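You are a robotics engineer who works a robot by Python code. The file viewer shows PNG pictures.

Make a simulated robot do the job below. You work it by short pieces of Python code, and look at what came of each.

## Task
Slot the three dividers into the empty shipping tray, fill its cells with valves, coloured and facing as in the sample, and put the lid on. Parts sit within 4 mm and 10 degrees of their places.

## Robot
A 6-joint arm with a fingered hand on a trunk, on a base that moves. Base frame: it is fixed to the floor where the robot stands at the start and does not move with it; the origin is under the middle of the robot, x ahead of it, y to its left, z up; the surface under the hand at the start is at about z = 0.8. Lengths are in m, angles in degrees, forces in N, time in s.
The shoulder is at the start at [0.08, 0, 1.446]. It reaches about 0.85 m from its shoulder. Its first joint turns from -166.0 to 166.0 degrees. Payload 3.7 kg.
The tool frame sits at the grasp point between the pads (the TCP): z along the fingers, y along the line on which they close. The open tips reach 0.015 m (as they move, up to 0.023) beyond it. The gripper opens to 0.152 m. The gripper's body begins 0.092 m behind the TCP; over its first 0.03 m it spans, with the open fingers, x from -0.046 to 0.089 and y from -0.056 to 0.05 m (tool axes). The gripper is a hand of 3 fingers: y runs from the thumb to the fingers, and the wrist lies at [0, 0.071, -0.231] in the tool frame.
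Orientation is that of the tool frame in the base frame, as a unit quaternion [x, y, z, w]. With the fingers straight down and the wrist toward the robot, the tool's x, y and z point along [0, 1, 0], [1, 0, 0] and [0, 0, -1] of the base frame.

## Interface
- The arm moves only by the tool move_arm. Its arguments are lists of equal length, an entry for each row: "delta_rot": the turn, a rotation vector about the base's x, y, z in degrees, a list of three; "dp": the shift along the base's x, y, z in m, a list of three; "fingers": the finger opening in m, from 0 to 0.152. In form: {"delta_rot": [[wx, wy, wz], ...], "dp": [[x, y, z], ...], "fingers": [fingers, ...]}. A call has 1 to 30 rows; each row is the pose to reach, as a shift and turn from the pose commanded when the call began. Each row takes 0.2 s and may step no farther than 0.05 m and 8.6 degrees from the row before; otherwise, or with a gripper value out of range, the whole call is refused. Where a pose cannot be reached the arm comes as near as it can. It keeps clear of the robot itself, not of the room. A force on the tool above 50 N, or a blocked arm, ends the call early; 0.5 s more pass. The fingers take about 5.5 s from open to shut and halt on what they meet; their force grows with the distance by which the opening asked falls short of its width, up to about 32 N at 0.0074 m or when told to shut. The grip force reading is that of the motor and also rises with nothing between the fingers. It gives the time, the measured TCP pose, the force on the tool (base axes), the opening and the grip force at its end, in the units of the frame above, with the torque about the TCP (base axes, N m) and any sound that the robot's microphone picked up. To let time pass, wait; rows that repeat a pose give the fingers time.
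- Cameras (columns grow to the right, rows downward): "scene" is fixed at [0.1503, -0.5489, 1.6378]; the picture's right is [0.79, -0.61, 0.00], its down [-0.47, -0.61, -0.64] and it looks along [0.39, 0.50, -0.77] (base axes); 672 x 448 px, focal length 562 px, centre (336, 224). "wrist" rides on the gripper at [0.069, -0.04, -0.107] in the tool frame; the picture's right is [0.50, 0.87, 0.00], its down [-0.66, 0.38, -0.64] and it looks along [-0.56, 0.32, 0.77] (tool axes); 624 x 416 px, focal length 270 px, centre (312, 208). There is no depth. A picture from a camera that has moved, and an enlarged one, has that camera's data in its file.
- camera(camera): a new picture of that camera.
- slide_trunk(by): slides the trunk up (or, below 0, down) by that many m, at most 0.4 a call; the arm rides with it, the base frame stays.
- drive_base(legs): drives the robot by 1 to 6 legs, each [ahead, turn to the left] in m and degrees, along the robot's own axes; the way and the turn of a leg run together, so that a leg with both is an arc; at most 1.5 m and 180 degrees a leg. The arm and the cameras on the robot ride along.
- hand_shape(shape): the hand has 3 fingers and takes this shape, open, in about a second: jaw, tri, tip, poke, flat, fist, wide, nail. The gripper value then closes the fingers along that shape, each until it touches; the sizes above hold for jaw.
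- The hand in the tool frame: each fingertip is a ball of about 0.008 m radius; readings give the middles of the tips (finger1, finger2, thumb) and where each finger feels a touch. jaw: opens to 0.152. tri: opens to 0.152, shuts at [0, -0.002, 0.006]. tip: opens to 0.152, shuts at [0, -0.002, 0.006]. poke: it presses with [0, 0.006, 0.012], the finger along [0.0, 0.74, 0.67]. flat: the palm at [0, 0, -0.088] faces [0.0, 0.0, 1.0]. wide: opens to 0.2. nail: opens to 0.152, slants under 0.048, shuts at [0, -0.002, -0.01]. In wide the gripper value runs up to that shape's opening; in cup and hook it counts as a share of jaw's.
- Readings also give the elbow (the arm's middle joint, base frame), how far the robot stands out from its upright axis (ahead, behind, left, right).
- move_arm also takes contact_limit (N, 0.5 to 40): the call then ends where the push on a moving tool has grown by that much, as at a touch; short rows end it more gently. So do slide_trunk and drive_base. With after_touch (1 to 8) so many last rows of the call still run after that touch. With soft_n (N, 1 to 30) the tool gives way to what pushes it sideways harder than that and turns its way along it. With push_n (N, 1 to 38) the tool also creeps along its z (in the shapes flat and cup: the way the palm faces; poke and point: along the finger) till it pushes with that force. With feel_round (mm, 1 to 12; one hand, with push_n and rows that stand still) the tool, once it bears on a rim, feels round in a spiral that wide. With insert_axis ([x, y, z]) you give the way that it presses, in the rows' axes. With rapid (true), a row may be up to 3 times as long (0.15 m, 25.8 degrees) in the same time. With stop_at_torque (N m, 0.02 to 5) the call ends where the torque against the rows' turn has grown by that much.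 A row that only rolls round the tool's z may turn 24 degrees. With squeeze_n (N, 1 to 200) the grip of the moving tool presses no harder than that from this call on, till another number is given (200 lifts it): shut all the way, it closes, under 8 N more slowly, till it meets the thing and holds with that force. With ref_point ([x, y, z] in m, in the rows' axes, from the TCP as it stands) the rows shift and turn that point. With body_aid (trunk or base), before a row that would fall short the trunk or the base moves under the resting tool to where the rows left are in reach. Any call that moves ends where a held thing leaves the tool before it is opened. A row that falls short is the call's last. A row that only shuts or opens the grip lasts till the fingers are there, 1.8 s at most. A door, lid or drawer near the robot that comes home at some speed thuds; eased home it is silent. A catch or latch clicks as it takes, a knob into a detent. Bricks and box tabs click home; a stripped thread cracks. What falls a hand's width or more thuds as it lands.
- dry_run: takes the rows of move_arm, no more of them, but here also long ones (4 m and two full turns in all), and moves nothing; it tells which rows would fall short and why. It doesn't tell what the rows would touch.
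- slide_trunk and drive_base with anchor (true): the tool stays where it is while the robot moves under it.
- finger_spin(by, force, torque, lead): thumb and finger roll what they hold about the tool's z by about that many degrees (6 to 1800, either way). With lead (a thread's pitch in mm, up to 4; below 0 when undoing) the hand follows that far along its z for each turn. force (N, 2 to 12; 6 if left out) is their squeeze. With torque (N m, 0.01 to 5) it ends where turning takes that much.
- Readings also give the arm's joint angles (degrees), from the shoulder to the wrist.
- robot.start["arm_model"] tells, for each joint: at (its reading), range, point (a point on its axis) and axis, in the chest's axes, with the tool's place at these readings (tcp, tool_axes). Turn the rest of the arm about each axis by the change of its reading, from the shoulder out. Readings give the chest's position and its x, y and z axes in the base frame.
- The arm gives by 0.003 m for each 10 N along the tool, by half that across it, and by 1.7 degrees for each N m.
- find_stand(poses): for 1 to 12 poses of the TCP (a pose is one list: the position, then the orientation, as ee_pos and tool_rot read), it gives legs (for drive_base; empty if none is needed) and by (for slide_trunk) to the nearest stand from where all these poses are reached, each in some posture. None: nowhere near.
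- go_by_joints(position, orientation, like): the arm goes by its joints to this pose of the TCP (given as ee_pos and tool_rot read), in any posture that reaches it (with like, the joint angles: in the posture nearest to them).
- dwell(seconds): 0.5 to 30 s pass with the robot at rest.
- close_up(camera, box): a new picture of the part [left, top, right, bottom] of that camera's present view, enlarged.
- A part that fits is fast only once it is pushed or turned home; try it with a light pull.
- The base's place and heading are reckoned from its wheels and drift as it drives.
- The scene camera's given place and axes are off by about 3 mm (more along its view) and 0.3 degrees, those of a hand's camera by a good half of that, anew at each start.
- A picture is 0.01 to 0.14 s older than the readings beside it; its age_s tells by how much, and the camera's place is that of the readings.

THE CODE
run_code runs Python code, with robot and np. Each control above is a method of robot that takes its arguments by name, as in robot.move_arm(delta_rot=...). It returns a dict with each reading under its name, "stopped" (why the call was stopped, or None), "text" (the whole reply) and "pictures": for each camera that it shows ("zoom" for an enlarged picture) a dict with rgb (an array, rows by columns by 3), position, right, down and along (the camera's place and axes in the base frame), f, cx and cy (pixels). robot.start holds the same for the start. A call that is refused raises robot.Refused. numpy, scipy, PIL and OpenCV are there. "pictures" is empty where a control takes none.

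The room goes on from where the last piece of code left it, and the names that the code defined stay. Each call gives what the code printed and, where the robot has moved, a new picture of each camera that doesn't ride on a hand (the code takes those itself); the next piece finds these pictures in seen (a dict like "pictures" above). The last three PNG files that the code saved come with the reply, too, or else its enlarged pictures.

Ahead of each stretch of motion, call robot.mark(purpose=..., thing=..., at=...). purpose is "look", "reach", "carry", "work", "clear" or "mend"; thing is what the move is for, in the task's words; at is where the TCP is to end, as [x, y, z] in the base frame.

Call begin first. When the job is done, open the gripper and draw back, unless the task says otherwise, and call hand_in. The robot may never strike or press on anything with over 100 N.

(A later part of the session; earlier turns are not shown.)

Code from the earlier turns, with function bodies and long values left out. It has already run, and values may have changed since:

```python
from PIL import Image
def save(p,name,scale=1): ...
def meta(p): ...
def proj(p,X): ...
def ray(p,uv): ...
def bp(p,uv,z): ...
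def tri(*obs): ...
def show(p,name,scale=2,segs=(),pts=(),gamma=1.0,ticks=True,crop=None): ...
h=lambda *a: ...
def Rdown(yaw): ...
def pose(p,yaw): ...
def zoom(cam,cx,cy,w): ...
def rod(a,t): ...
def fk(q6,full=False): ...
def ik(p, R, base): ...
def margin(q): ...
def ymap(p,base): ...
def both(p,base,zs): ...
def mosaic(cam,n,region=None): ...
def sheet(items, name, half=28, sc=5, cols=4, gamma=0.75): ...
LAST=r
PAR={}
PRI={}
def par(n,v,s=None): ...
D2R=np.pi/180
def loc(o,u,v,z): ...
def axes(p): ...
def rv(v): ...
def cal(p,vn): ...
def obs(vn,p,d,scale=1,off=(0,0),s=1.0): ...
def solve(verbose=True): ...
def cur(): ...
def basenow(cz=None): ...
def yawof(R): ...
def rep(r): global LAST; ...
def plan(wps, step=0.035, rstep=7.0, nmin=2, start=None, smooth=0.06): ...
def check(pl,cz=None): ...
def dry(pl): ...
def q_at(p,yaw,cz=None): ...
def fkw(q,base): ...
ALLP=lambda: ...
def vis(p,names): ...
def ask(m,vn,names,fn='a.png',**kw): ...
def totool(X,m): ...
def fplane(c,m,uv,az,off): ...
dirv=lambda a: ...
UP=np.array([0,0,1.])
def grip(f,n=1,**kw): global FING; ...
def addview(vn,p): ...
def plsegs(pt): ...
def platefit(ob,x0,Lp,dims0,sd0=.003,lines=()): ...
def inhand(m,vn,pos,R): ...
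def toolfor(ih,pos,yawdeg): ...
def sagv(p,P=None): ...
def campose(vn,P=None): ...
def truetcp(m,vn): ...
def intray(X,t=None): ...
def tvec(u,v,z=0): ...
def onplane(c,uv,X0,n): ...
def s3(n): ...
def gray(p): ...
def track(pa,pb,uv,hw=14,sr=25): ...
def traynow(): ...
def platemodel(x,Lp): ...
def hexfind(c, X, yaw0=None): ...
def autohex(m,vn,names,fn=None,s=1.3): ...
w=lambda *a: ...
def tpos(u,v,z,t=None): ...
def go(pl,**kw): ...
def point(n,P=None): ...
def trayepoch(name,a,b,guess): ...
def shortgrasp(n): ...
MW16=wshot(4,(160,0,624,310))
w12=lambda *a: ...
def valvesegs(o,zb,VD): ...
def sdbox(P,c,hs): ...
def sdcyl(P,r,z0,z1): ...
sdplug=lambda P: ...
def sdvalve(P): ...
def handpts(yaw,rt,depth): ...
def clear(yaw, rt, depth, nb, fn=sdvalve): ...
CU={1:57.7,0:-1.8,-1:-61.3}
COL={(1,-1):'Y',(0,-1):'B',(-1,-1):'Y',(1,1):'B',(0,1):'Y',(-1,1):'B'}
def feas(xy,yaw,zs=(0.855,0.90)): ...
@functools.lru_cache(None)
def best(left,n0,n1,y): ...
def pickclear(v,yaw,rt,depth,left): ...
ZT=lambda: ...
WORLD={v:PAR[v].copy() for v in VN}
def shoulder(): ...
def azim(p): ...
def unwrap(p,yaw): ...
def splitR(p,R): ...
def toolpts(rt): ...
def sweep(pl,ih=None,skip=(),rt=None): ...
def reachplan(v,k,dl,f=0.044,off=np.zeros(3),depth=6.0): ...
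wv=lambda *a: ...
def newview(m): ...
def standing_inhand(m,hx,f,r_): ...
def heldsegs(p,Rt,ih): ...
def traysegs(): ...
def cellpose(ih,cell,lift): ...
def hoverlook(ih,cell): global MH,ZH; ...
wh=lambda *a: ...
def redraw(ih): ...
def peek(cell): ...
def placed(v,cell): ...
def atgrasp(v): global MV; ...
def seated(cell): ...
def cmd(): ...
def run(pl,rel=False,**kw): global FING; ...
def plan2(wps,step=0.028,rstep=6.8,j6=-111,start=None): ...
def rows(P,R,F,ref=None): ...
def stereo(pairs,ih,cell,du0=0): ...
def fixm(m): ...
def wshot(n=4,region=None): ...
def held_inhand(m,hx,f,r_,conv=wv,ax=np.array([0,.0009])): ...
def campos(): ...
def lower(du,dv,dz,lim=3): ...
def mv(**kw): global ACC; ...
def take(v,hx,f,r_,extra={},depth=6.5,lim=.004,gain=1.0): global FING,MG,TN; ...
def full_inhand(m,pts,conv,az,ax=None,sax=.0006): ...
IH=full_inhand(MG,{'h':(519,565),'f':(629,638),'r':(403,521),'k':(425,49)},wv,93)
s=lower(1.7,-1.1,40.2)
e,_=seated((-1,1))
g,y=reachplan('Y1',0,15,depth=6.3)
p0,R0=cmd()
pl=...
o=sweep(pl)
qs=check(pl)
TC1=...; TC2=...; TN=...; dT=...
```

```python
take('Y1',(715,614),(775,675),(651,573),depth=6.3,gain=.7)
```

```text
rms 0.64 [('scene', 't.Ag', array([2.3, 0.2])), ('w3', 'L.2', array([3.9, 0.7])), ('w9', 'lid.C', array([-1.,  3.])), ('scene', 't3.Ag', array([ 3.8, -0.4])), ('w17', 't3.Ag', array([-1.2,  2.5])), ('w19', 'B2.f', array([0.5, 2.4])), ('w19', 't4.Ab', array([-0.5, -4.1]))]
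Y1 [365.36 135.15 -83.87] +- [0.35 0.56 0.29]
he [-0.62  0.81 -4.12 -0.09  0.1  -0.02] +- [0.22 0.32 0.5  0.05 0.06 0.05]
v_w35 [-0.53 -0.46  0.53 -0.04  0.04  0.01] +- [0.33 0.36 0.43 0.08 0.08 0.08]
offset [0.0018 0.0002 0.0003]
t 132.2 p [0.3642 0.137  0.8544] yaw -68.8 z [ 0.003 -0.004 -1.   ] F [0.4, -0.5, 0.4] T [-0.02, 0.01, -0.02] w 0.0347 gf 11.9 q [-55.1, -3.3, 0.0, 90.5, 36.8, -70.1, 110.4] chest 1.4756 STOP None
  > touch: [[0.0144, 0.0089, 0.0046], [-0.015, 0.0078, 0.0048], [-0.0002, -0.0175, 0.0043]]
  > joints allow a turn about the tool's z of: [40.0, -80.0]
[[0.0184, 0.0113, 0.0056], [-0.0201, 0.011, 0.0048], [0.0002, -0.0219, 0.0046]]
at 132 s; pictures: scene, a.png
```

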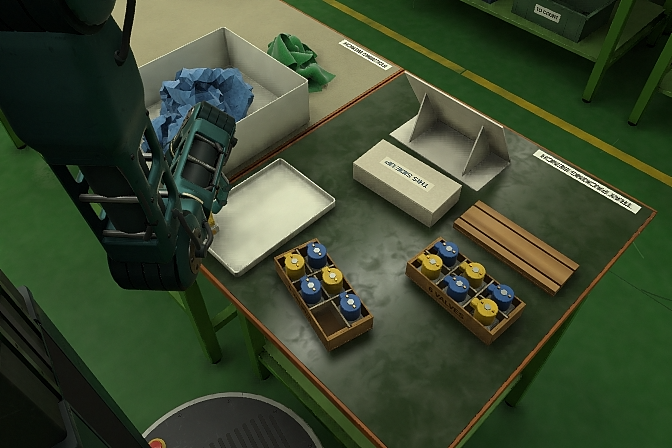

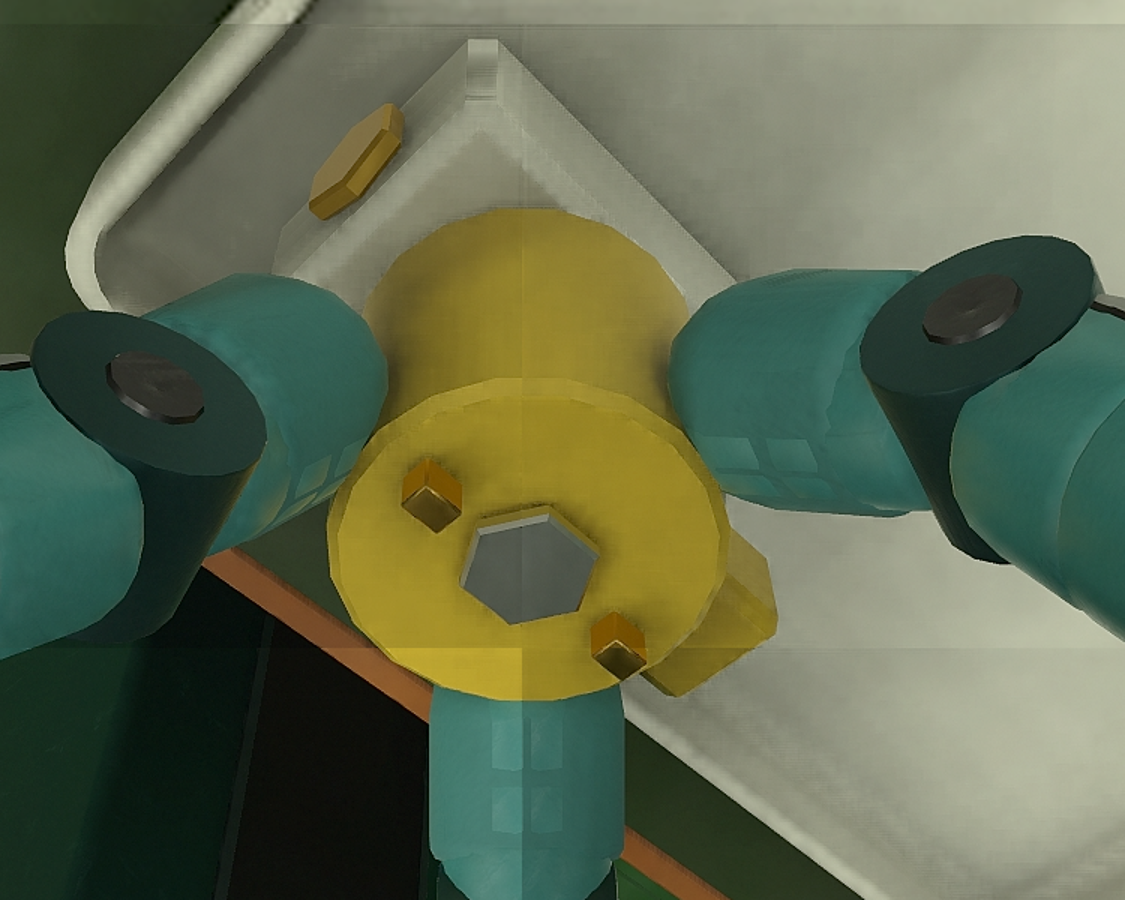

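```python
IH=full_inhand(MG,{'h':(530,569),'f':(620,660),'r':(433,509),'k':(483,39)},wv,105)
g,Rg=cellpose(IH,(-1,-1),40.5);g=g+tvec(.4,-.2);p0,R0=cmd();yg=unwrap(g,yawof(Rg));print(g,yg)
pl=plan2([(p0+UP*.024,None,None),(p0+[.018,-.03,.072],yawof(R0)+18,None),(g+[.004,.022,.036],Rg,None),(g+UP*.014,None,None),(g,None,None)],step=.024,rstep=7.5,j6=-113);o=sweep(pl,IH,skip=['Y1']);qs=check(pl)
if min([v[0] for v in o.values()]+[9])>3 and qs[:,4].min()>-114:
    robot.mark(purpose='carry',thing='yellow valve',at=(g-UP*.04).tolist());go(pl);hoverlook(IH,(-1,-1));print('off command',cur()[0]-cmd()[0],LAST['fingertips'])
```

```text
in tool [ 0.0001  0.0016 -0.0014] tilt [0.4 0. ] az 105.5 res [-0.2  1.6 -0.5 -1.4  0.3 -0.2  0.1  0.2  1.9  0.7  0.1  0. ]
[ 0.4197 -0.1812  0.8954] 98.44092413154823
lean max 30.0
clearances mm (row): {('held', 'Y2'): (17.4, 18.4), ('held', 'B2'): (17.6, 26.5), ('held', 'Y3'): (23.5, 26.5), ('held', 'B1'): (6.7, 27.9), ('held', 'tray'): (7.0, 28.9)}
rows 29 min [ -55.  -21.   93.  -41. -113.  -97.] max [-13.  -3. 123.  42. -72. 113.] maxstep [ 7.  2.  5.  6.  9. 13.] end [-13. -17. 112. -40. -93. -94.]
rows 29 min [ -55.  -21.   93.  -41. -113.  -97.] max [-13.  -3. 123.  42. -72. 113.] maxstep [ 7.  2.  5.  6.  9. 13.] end [-13. -17. 112. -40. -93. -94.]
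t 138.5 p [ 0.4194 -0.1812  0.894 ] yaw 98.5 z [-0.004  0.004 -1.   ] F [0.1, -1.4, -0.4] T [0.01, 0.02, -0.02] w 0.033 gf 11.9 q [-13.0, -16.7, 0.0, 111.4, -39.8, -92.9, -94.2] chest 1.4757 STOP None
  > touch: [[0.0138, 0.0088, 0.0053], [-0.0149, 0.0079, 0.0046], [-0.0002, -0.0165, 0.0054]]
  > joints allow a turn about the tool's z of: [30.0, -20.0]
top [-61.06 -21.2   56.73] bottom [-61.17 -21.35   4.23] want -61.3 -20.75
off command [-0.0003  0.      0.    ] [[0.0184, 0.0113, 0.0056], [-0.0201, 0.011, 0.0048], [0.0, -0.0229, 0.0056]]
at 138 s; pictures: scene, a.png, b.png
```

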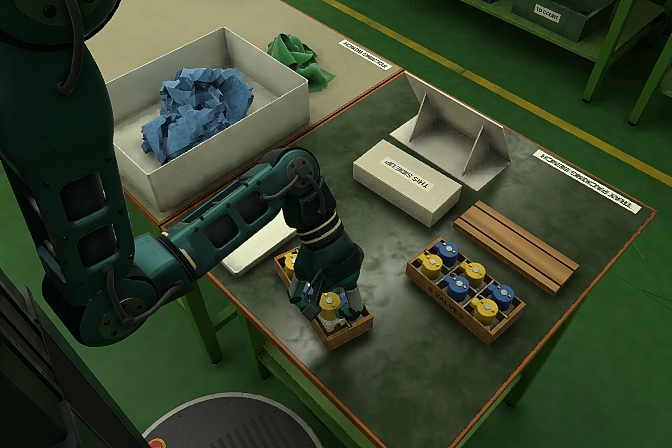

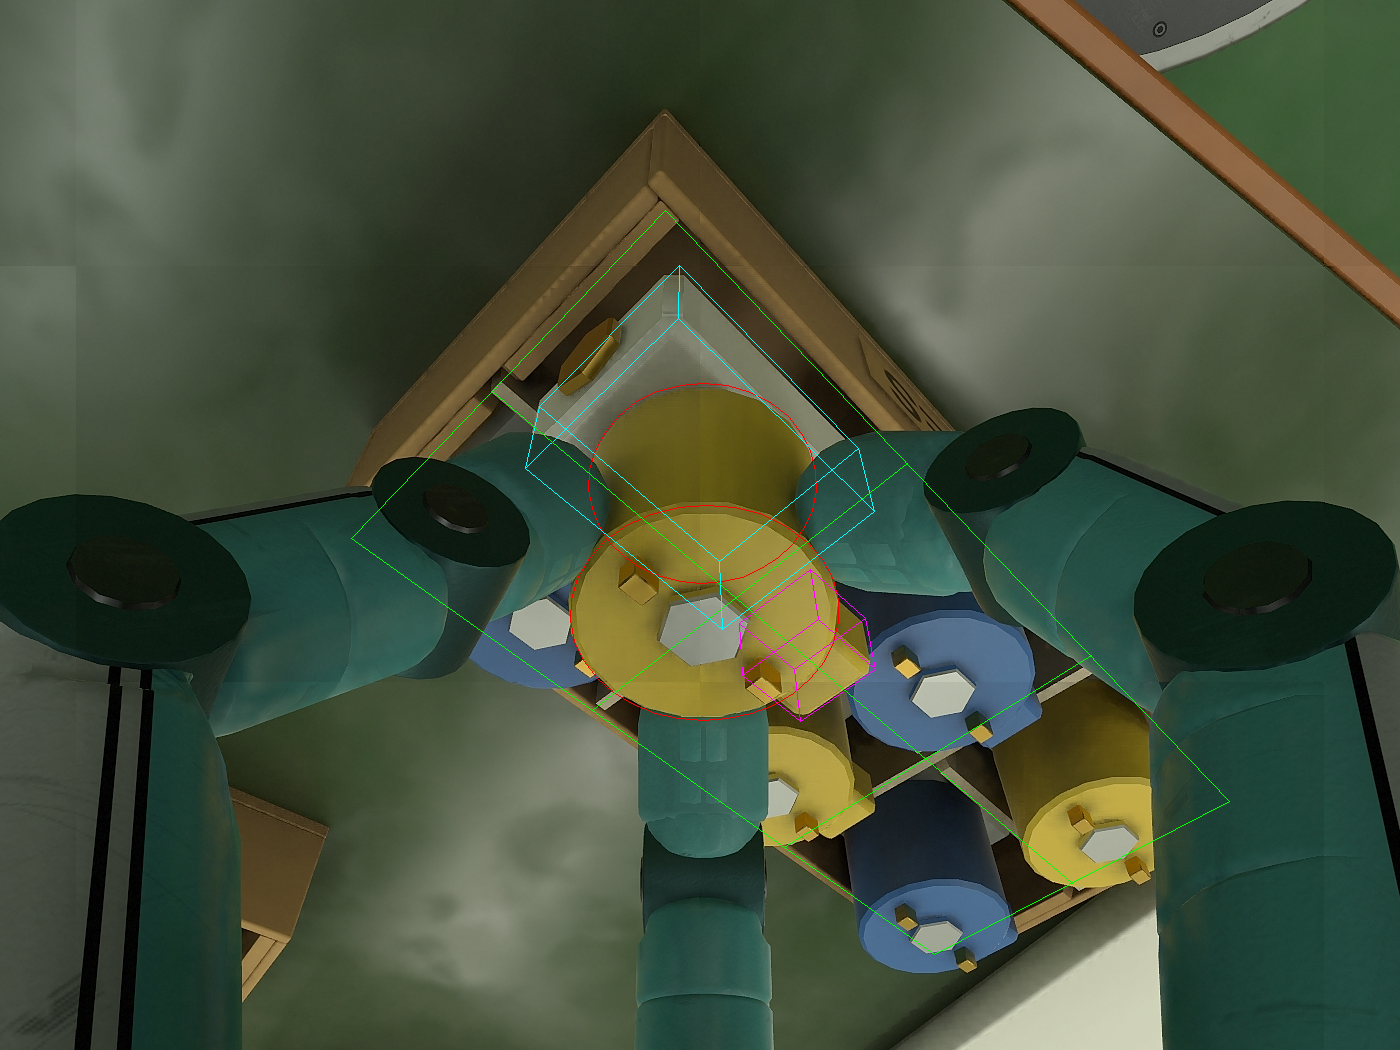

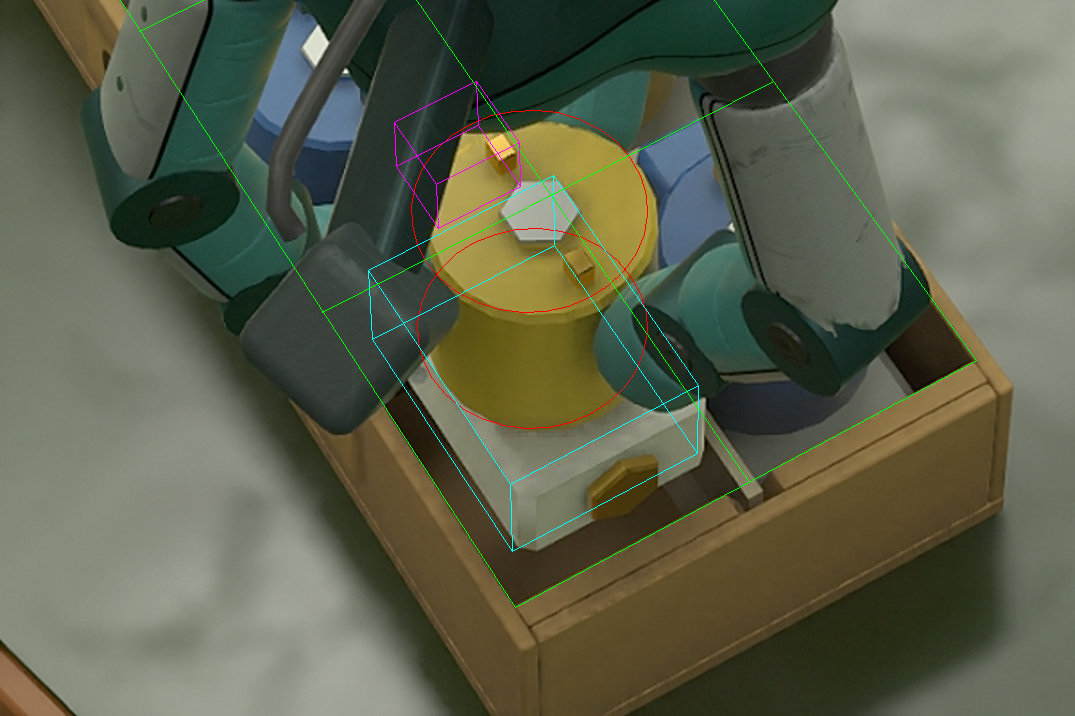

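```python
TCs=cal(TC1,'scene')
for n,(u,v),z in [('h.11',(56.85,23.2),TC1),('h.12',(56.5,-20.7),TC1),('h.13',(-62.1,18.85),TC2)]:
    X=tpos(u,v,20);par(n,X[:2],1);uv,a=hexfind(cal(z,'scene'),X);obs('scene',z,{n:uv})
obs(MH['vn'],MH,{'t5.D':(656,173),'t5.Db':(666,109),'h.10':(943,695),'h.11':(937,938),'h.12':(1109,845),'h.13':(539,623),'s.Ab':(329,829)},1,(548,150))
PRI['v_'+MH['vn']]=(np.zeros(6),np.array([.001]*3+[.1*D2R]*3))
solve(['t5','v_'+MH['vn']]);TN=PAR['t']+dT;print(TN[:2],TN[2]/D2R);redraw(IH)
```

```text
rms 0.64 [('scene', 't.Ag', array([2.3, 0.2])), ('w3', 'L.2', array([3.9, 0.7])), ('w9', 'lid.C', array([-1.,  3.])), ('scene', 't3.Ag', array([ 3.8, -0.4])), ('w17', 't3.Ag', array([-1.2,  2.5])), ('w19', 'B2.f', array([0.6, 2.5])), ('w19', 't4.Ab', array([-0.5, -4.1]))]
t5 [ 447.68 -121.7    82.82] +- [0.29 0.28 0.12]
v_w37 [-0.16 -1.75  0.57 -0.05 -0.01 -0.05] +- [0.45 0.49 0.49 0.09 0.09 0.08]
[ 0.4476 -0.1217] 82.88447600502555
top [-63.06 -21.02  57.29] bottom [-63.22 -21.15   4.79]
at 138 s; pictures: a.png, b.png
```

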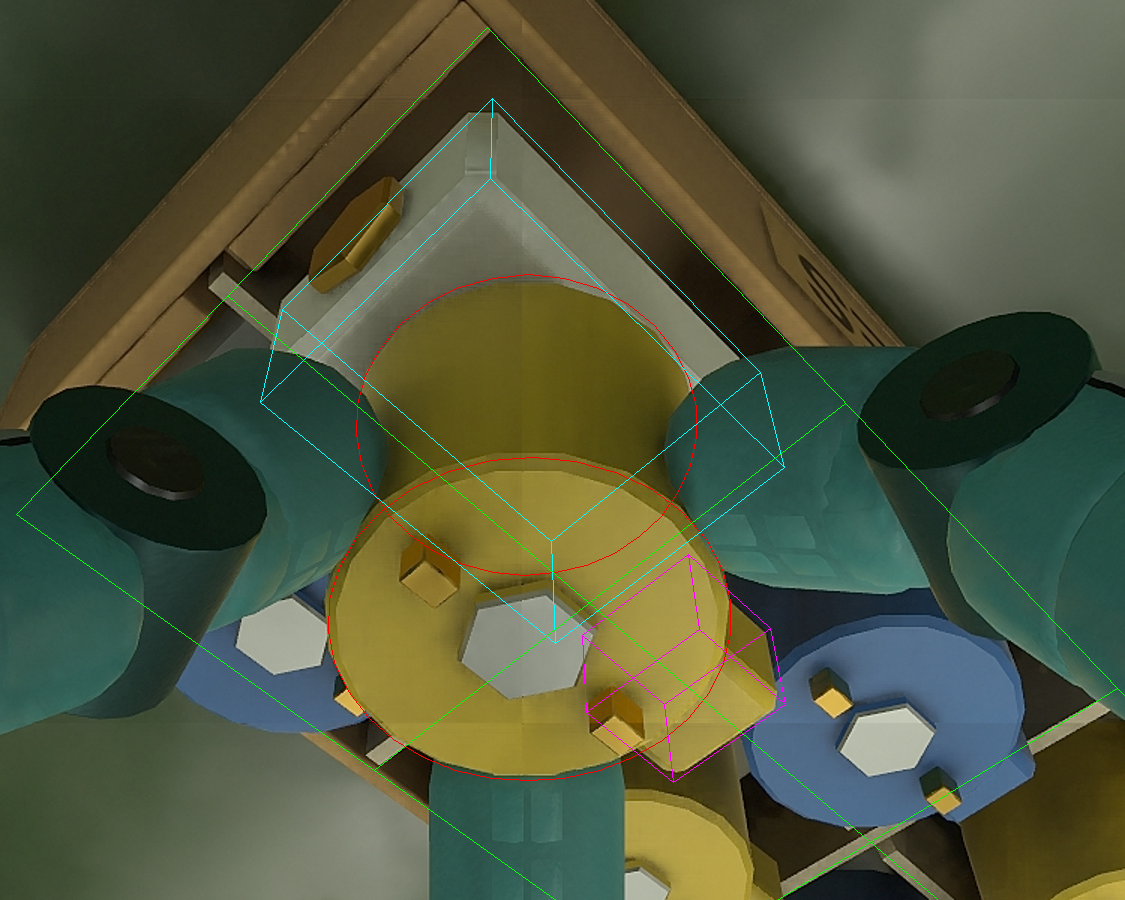

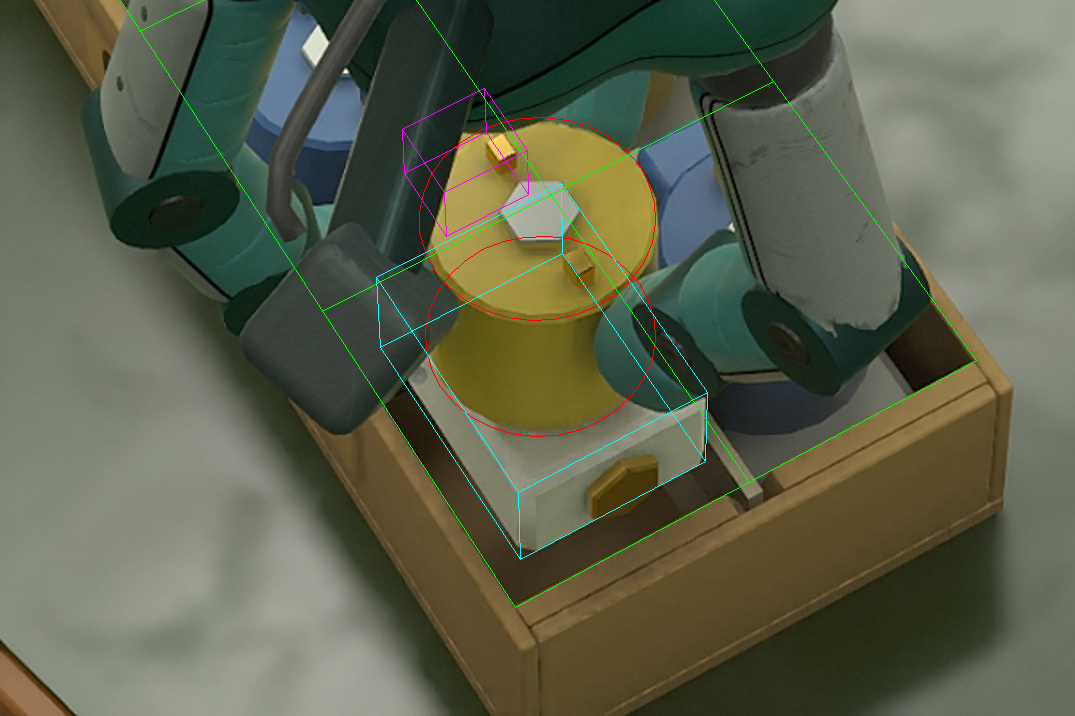

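```python
s=lower(1.9,0,40.5)
if s>37:
    robot.mark(purpose='clear',thing='yellow valve',at=(cur()[0]+UP*.03).tolist());grip(0.040)
peek((-1,-1))
LAST['ee_pos']=(.7*campos()+.3*cur()[0]).tolist();placed('Y1',(-1,-1));print(seated((-1,-1)))
print(PAR['lid'][:2],PAR['lid'][2]/D2R,PAR['ld'])
for cz in (1.476,1.44,1.42,1.40,1.38,1.36,1.34):
    print(cz,[(y,q_at([*PAR['lid'][:2],.833],y,cz)) for y in(129.6,189.6)],q_at(tpos(0,0,65),112.9,cz),q_at(tpos(0,0,65),172.9,cz))
```

```text
t 141.2 p [ 0.4201 -0.1803  0.8551] yaw 98.5 z [-0.004  0.002 -1.   ] F [-0.8, 0.5, -1.0] T [-0.02, 0.0, -0.03] w 0.0337 gf 12.2 q [-13.6, -15.7, 0.0, 102.2, -39.8, -87.0, -88.4] chest 1.4757 STOP None
  > touch: [[0.0141, 0.0085, 0.0055], [-0.0154, 0.0084, 0.004], [0.0007, -0.0166, 0.0045]]
  > joints allow a turn about the tool's z of: [50.0, -30.0]
moved [  0.85   0.5  -38.86]
t 142.1 p [ 0.4203 -0.1798  0.8559] yaw 98.5 z [-0.002  0.002 -1.   ] F [0.6, 0.1, 0.4] T [-0.01, -0.01, -0.04] w 0.037 gf 0.1 q [-13.6, -15.7, 0.0, 102.2, -39.8, -87.0, -88.4] chest 1.4757 STOP None
  > mean force: [-0.07, -0.27, -0.65]
  > joints allow a turn about the tool's z of: [50.0, -30.0]
tips [[0.022, 0.0133, 0.0049], [-0.0224, 0.0129, 0.0046], [0.0, -0.0251, 0.0057]]
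(array([-0.22,  0.07,  0.  ]), 76)
[ 0.7352 -0.0187] 99.58341000449737 [0.1984 0.0947 0.0437]
1.476 [(129.6, None), (189.6, None)] [-27. -13. 110. -40. -94. -96.] [ -14.  -22.  117.  -12.  -56. -162.]
1.44 [(129.6, None), (189.6, array([ -19.,   37.,   32.,   -5.,  -29., -173.]))] [ -27.  -12.  117.  -41. -100. -101.] [ -14.  -22.  125.  -11.  -64. -164.]
1.42 [(129.6, None), (189.6, array([ -19.,   34.,   43.,   -4.,  -37., -174.]))] [ -27.  -12.  121.  -41. -104. -104.] [ -14.  -21.  129.  -10.  -69. -164.]
1.4 [(129.6, None), (189.6, array([ -19.,   32.,   51.,   -3.,  -43., -175.]))] [ -27.  -11.  125.  -42. -107. -108.] [ -14.  -21.  133.  -10.  -73. -165.]
1.38 [(129.6, array([-26.,  44.,  32., -41., -67., -96.])), (189.6, array([ -19.,   31.,   58.,   -3.,  -49., -175.]))] [ -27.  -10.  129.  -43. -111. -111.] [ -14.  -20.  136.  -10.  -78. -166.]
1.36 [(129.6, array([ -26.,   42.,   42.,  -39.,  -72., -101.])), (189.6, array([ -19.,   30.,   63.,   -3.,  -53., -176.]))] [ -27.   -8.  132.  -45. -114. -115.] [ -14.  -18.  140.  -10.  -83. -167.]
1.34 [(129.6, array([ -26.,   40.,   49.,  -38.,  -77., -105.])), (189.6, array([ -19.,   30.,   68.,   -3.,  -58., -176.]))] [ -27.   -6.  135.  -46. -118. -119.] [ -14.  -16.  144.  -10.  -88. -168.]
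at 142 s; pictures: scene, a.png, b.png
```

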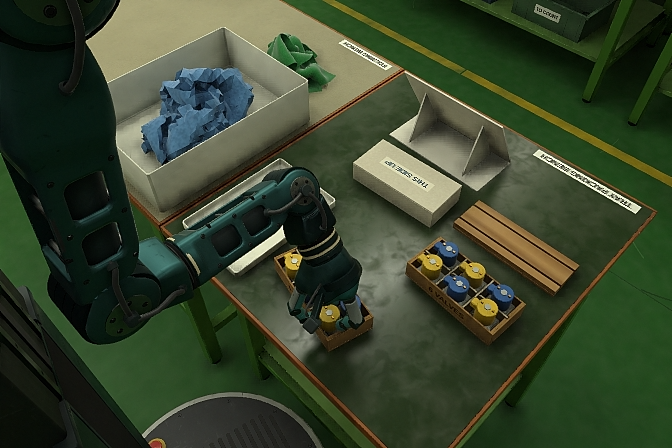

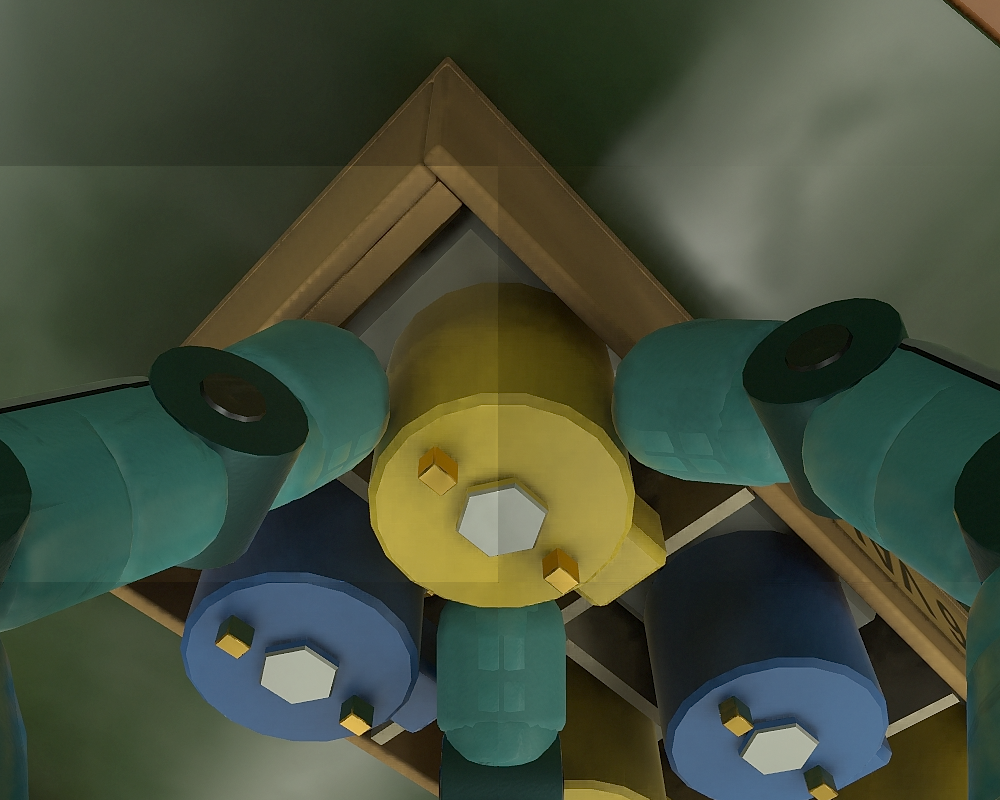

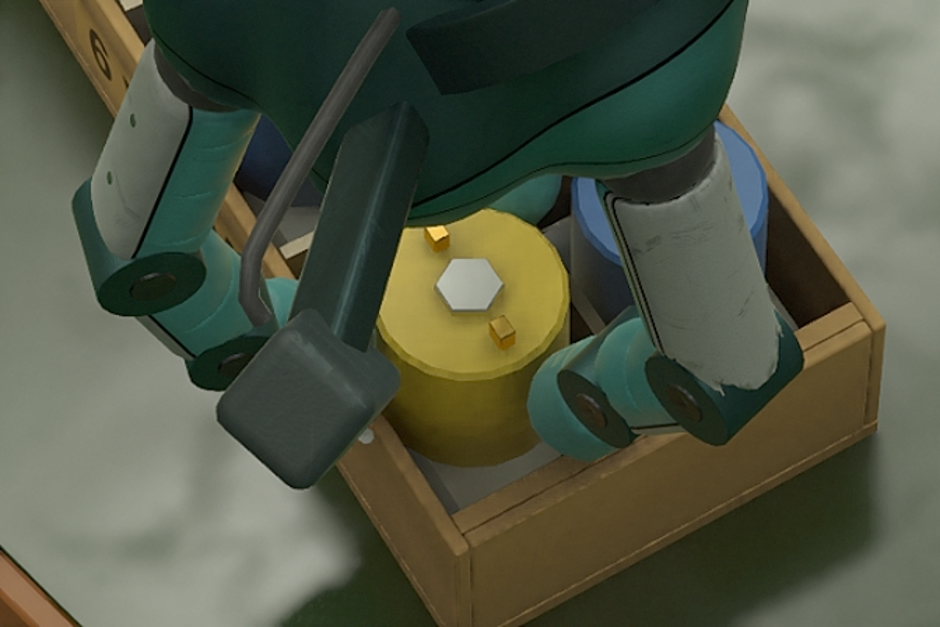

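```python
yl=PAR['lid'][2]/D2R;ztop=PAR['z0'][0]+PAR['ld'][2]
g=np.array([*PAR['lid'][:2],ztop-.012+.006])+.019*dirv(yl-90);g-=sagv(g);p0,R0=cmd();print(g)
pl=plan2([(p0+UP*.028,None,None),(p0+[.03,.02,.06],yawof(R0)+4,0.07),(g+UP*.106,yl+30,0.152)],step=.022,j6=-113);o=sweep(pl);qs=check(pl)
if min([v[0] for k,v in o.items() if v[1]>2.5]+[9])>1.5 and qs[:,4].min()>-114:
    robot.mark(purpose='reach',thing='lid',at=g.tolist());go(pl);print(LAST['fingertips'])
    ML=wshot(4,(0,0,624,310));c=newview(ML);show(c,'a.png',scale=.55,crop=(0,0,2496,1248),gamma=.8,pts=vis(c,[n for n in ALLP() if n[:3]=='lid']))
    dT,TC1,TC2=traynow();TN=PAR['t']+dT;show(zoom('scene',398,290,270),'b.png',gamma=.7,scale=2);show(zoom('scene',322,295,170),'c.png',gamma=.7,scale=2)
    for cell in COL:print(cell,COL[cell],seated(cell))
```

```text
[ 0.7539 -0.0154  0.838 ]
lean max 1.0
clearances mm (row): {('hand', 'Y1'): (2.2, 0.0), ('hand', 'Y3'): (2.7, 0.0), ('hand', 'B1'): (1.4, 0.0), ('hand', 'B2'): (17.8, 0.3), ('hand', 'tray'): (2.9, 0.0)}
rows 21 min [ -25.  -16.   25.  -42.  -98. -105.] max [-13.  49. 112. -39. -64. -89.] maxstep [ 2.  6. 13.  1.  5.  3.] end [-25.  49.  25. -42. -64. -94.]
rows 21 min [ -25.  -16.   25.  -42.  -98. -105.] max [-13.  49. 112. -39. -64. -89.] maxstep [ 2.  6. 13.  1.  5.  3.] end [-25.  49.  25. -42. -64. -94.]
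t 146.8 p [ 0.7533 -0.0146  0.9455] yaw 129.6 z [ 0.017  0.006 -1.   ] F [-0.8, -0.5, 0.6] T [-0.03, 0.01, 0.03] w 0.1516 gf 0.0 q [-25.4, 48.4, 0.0, 27.2, -41.5, -65.4, -95.1] chest 1.4757 STOP None
  > joints allow a turn about the tool's z of: [0.0, -50.0]
[[0.0725, 0.0423, 0.006], [-0.0738, 0.0418, 0.0053], [0.0, -0.0834, 0.0065]]
A [ 2.38 -0.09] 1.0; B [ 2.39 -0.01] 0.98; C [ 2.44 -0.17] 0.96; D [ 2.42 -0.13] 0.98; Db [2.51 0.  ] 0.89; Cb [ 2.53 -0.08] 0.96; 
tray shift [ 2.43 -0.08] 0.02
(1, -1) Y (array([-1.21,  0.06,  0.  ]), 79)
(0, -1) B (array([0.98, 0.2 , 0.  ]), 78)
(-1, -1) Y (array([-0.09, -0.01,  0.  ]), 79)
(1, 1) B (array([-0.85,  2.45,  0.  ]), 78)
(0, 1) Y (array([-0.8 , -0.87,  0.  ]), 78)
(-1, 1) B (array([-0.78, -1.9 ,  0.  ]), 79)
at 147 s; pictures: scene, a.png, b.png, c.png
```

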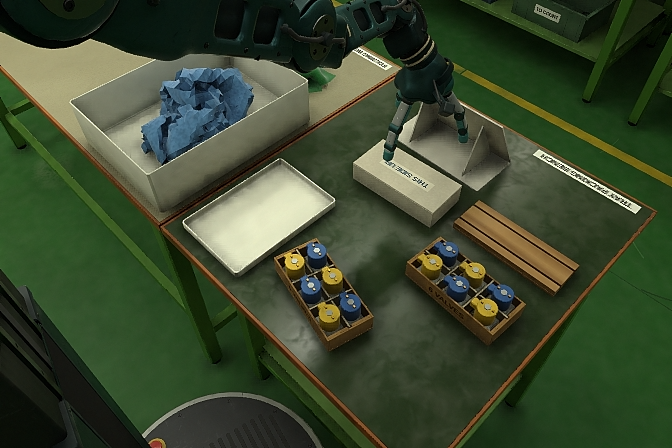

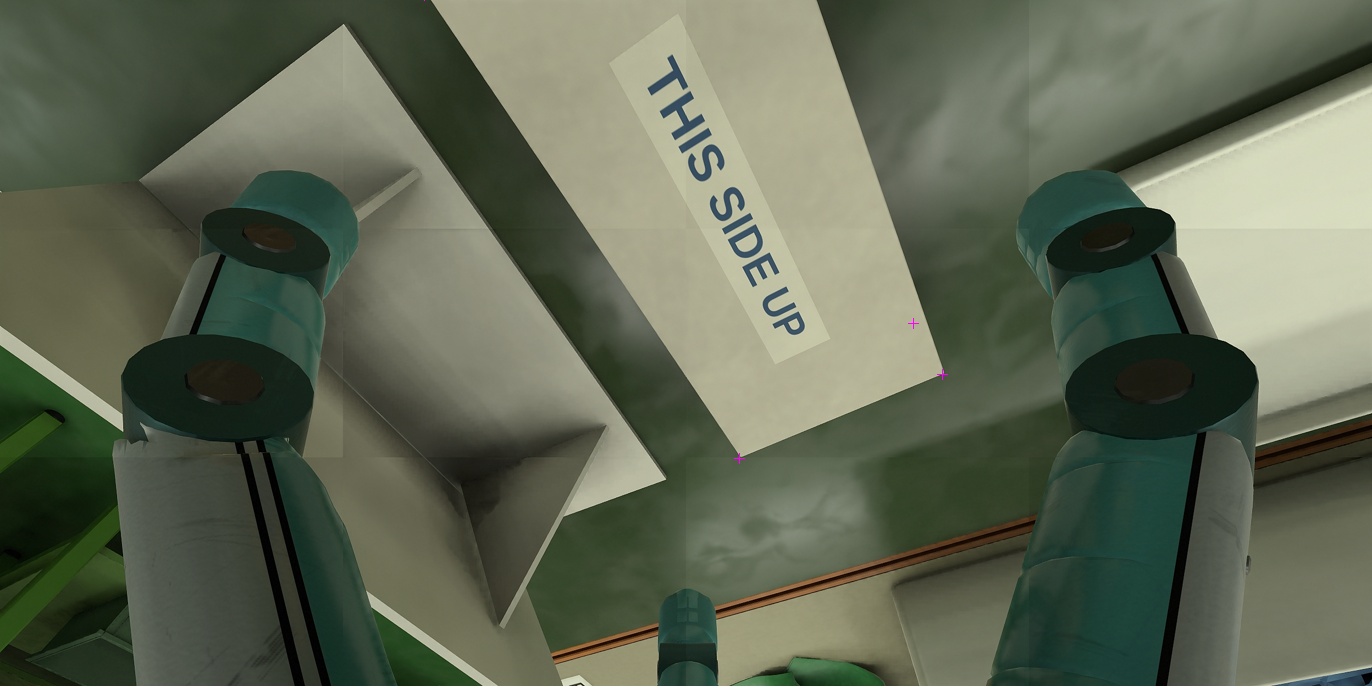

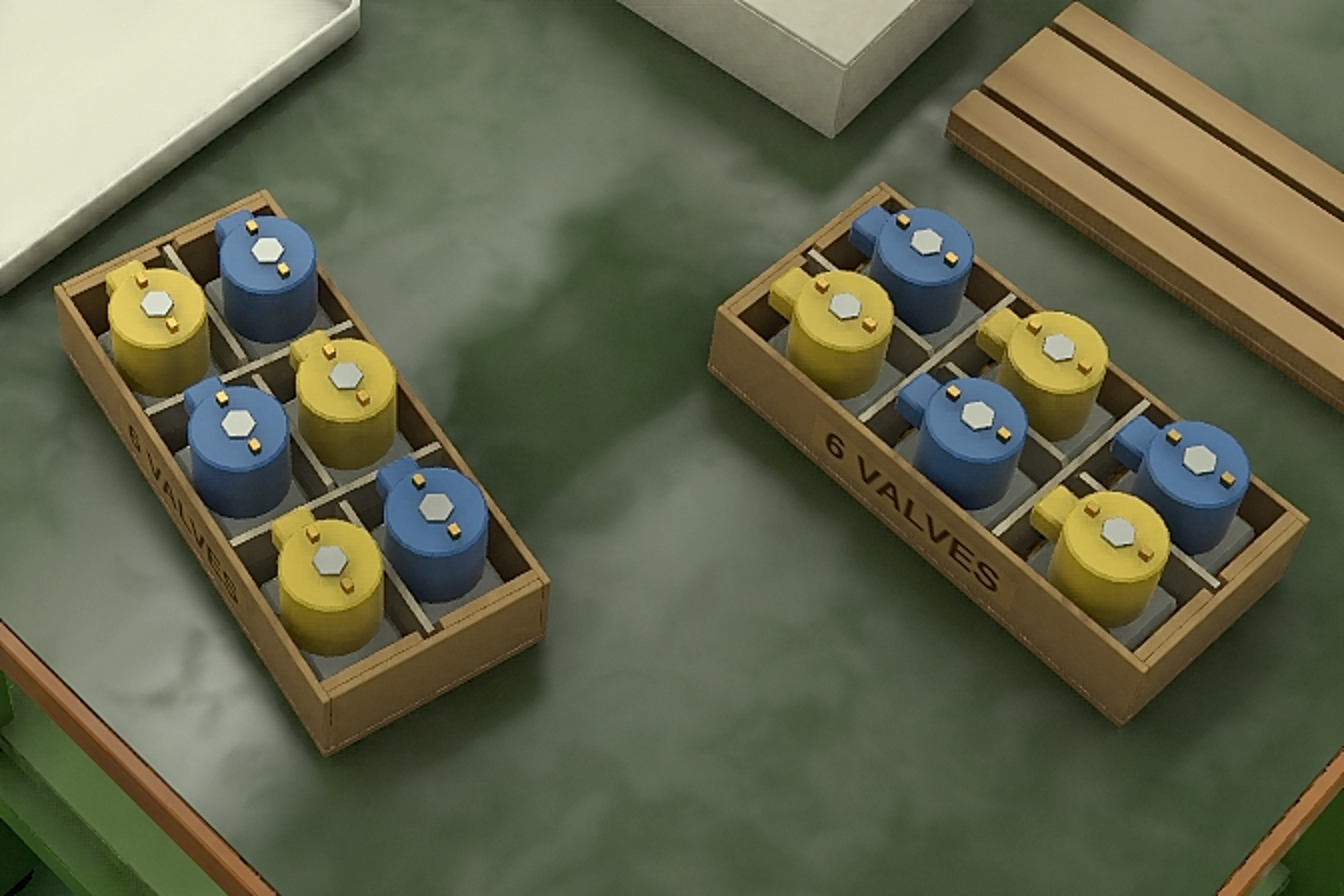

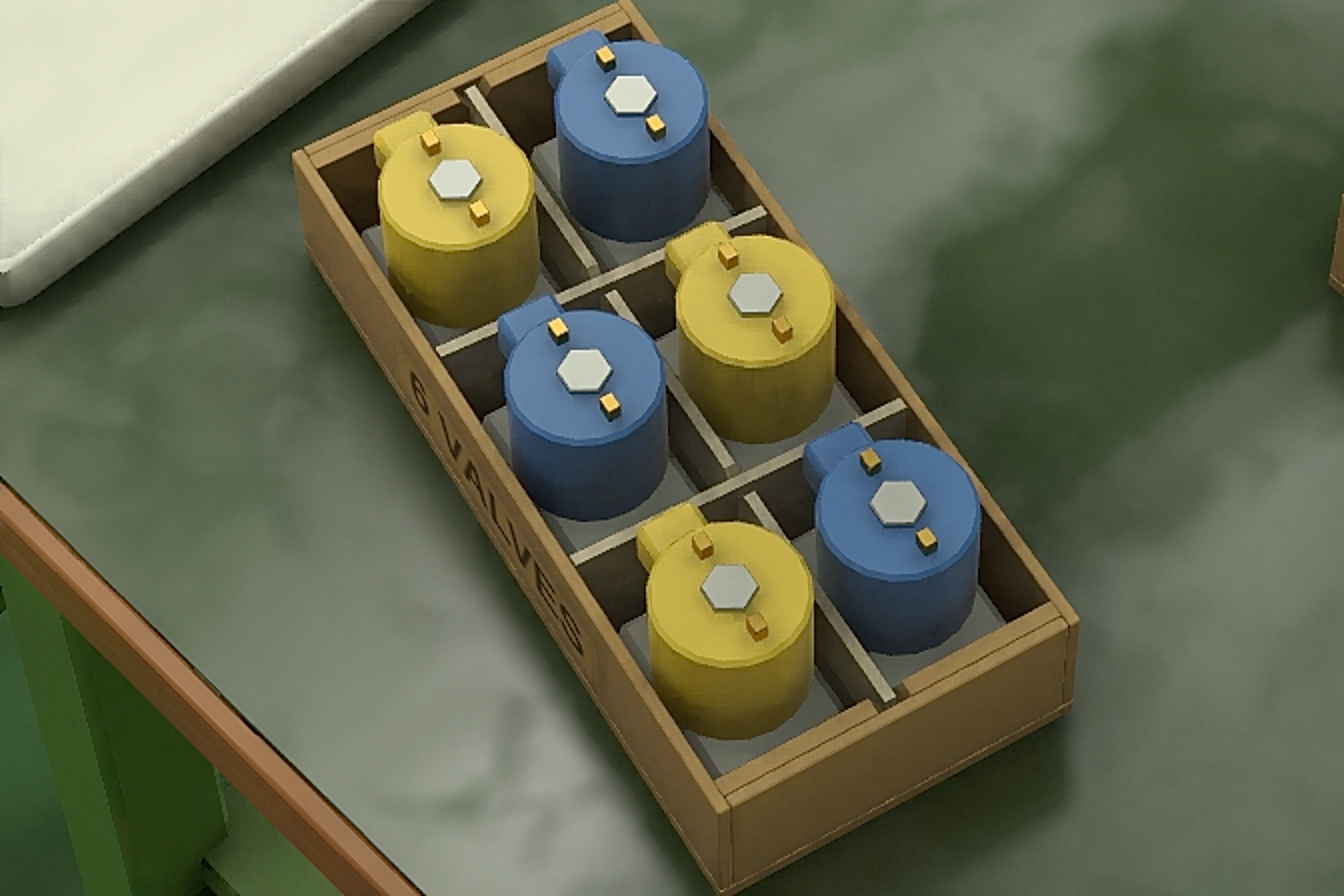

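```python
z=cal(zoom('scene',322,295,170),'scene');zr=tpos(0,0,-.2)[2]
for a,b in [((440,351),(764,211)),((573,559),(904,404)),((471,89),(890,698))]:print('divider ends',intray(bp(z,h(*a),zr),TN),intray(bp(z,h(*b),zr),TN))
for a,b in [((429,137),(479,208)),((604,52),(655,122)),((557,325),(610,401)),((727,250),(782,324)),((702,539),(757,622)),((869,456),(926,536))]:
    d=intray(bp(z,h(*a),zr+.022),TN)-intray(bp(z,h(*b),zr+.022),TN);print('valve turn %.1f'%np.degrees(np.arctan2(d[1],d[0])),end='; ')
print();obs(ML['vn'],ML,{'lid.A':(944,374),'lid.B':(739,458)},.55,s=1.3);solve(['lid','ld'])
p,Rt=truetcp(ML,ML['vn']);print([intray(p+Rt.apply(t),PAR['lid']) for t in LAST['fingertips']])
rep(robot.slide_trunk(by=-0.107));LAST['ee_pos']=(.7*campos()+.3*cur()[0]).tolist()
ML2=wshot(4,(0,0,624,310));c=newview(ML2);show(c,'a.png',scale=.55,crop=(0,0,2496,1248),gamma=.8,pts=vis(c,[n for n in ALLP() if n[:3]=='lid']))
ZL=zoom('scene',408,183,140);show(ZL,'b.png')
im=Image.fromarray(MW16['rgb'][600:1500,280:480]).rotate(180).resize((1000,900),Image.BICUBIC);im.save('c.png')
```

```text
divider ends [ 31.26 -39.23  -0.2 ] [27.07 39.4  -0.2 ]
divider ends [-28.61 -39.69  -0.2 ] [-31.6   39.42  -0.2 ]
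divider ends [89.99 -0.16 -0.2 ] [-90.2   -0.19  -0.2 ]
valve turn -1.0; valve turn -0.4; valve turn -0.8; valve turn -1.0; valve turn 0.5; valve turn 0.0; 
rms 0.64 [('scene', 't.Ag', array([2.3, 0.2])), ('w3', 'L.2', array([3.9, 0.7])), ('w9', 'lid.C', array([-1.,  3.])), ('scene', 't3.Ag', array([ 3.8, -0.4])), ('w17', 't3.Ag', array([-1.2,  2.5])), ('w19', 'B2.f', array([0.6, 2.5])), ('w19', 't4.Ab', array([-0.5, -4.1]))]
lid [735.22 -18.67  99.59] +- [0.49 0.3  0.09]
ld [198.41  94.69  43.72] +- [0.44 0.32 0.29]
[array([  0.94, -65.  ,  99.77]), array([ 73.77,  61.84, 103.16]), array([-71.55,  60.7 , 101.36])]
t 148.6 p [ 0.7531 -0.0141  0.8387] yaw 129.6 z [ 0.017  0.006 -1.   ] F [0.4, -0.5, -0.9] T [0.0, 0.0, -0.01] w 0.1516 gf 0.0 q [-25.4, 48.5, 0.0, 26.8, -41.6, -65.2, -94.9] chest 1.3703 STOP None
at 149 s; pictures: scene, a.png, b.png, c.png
```

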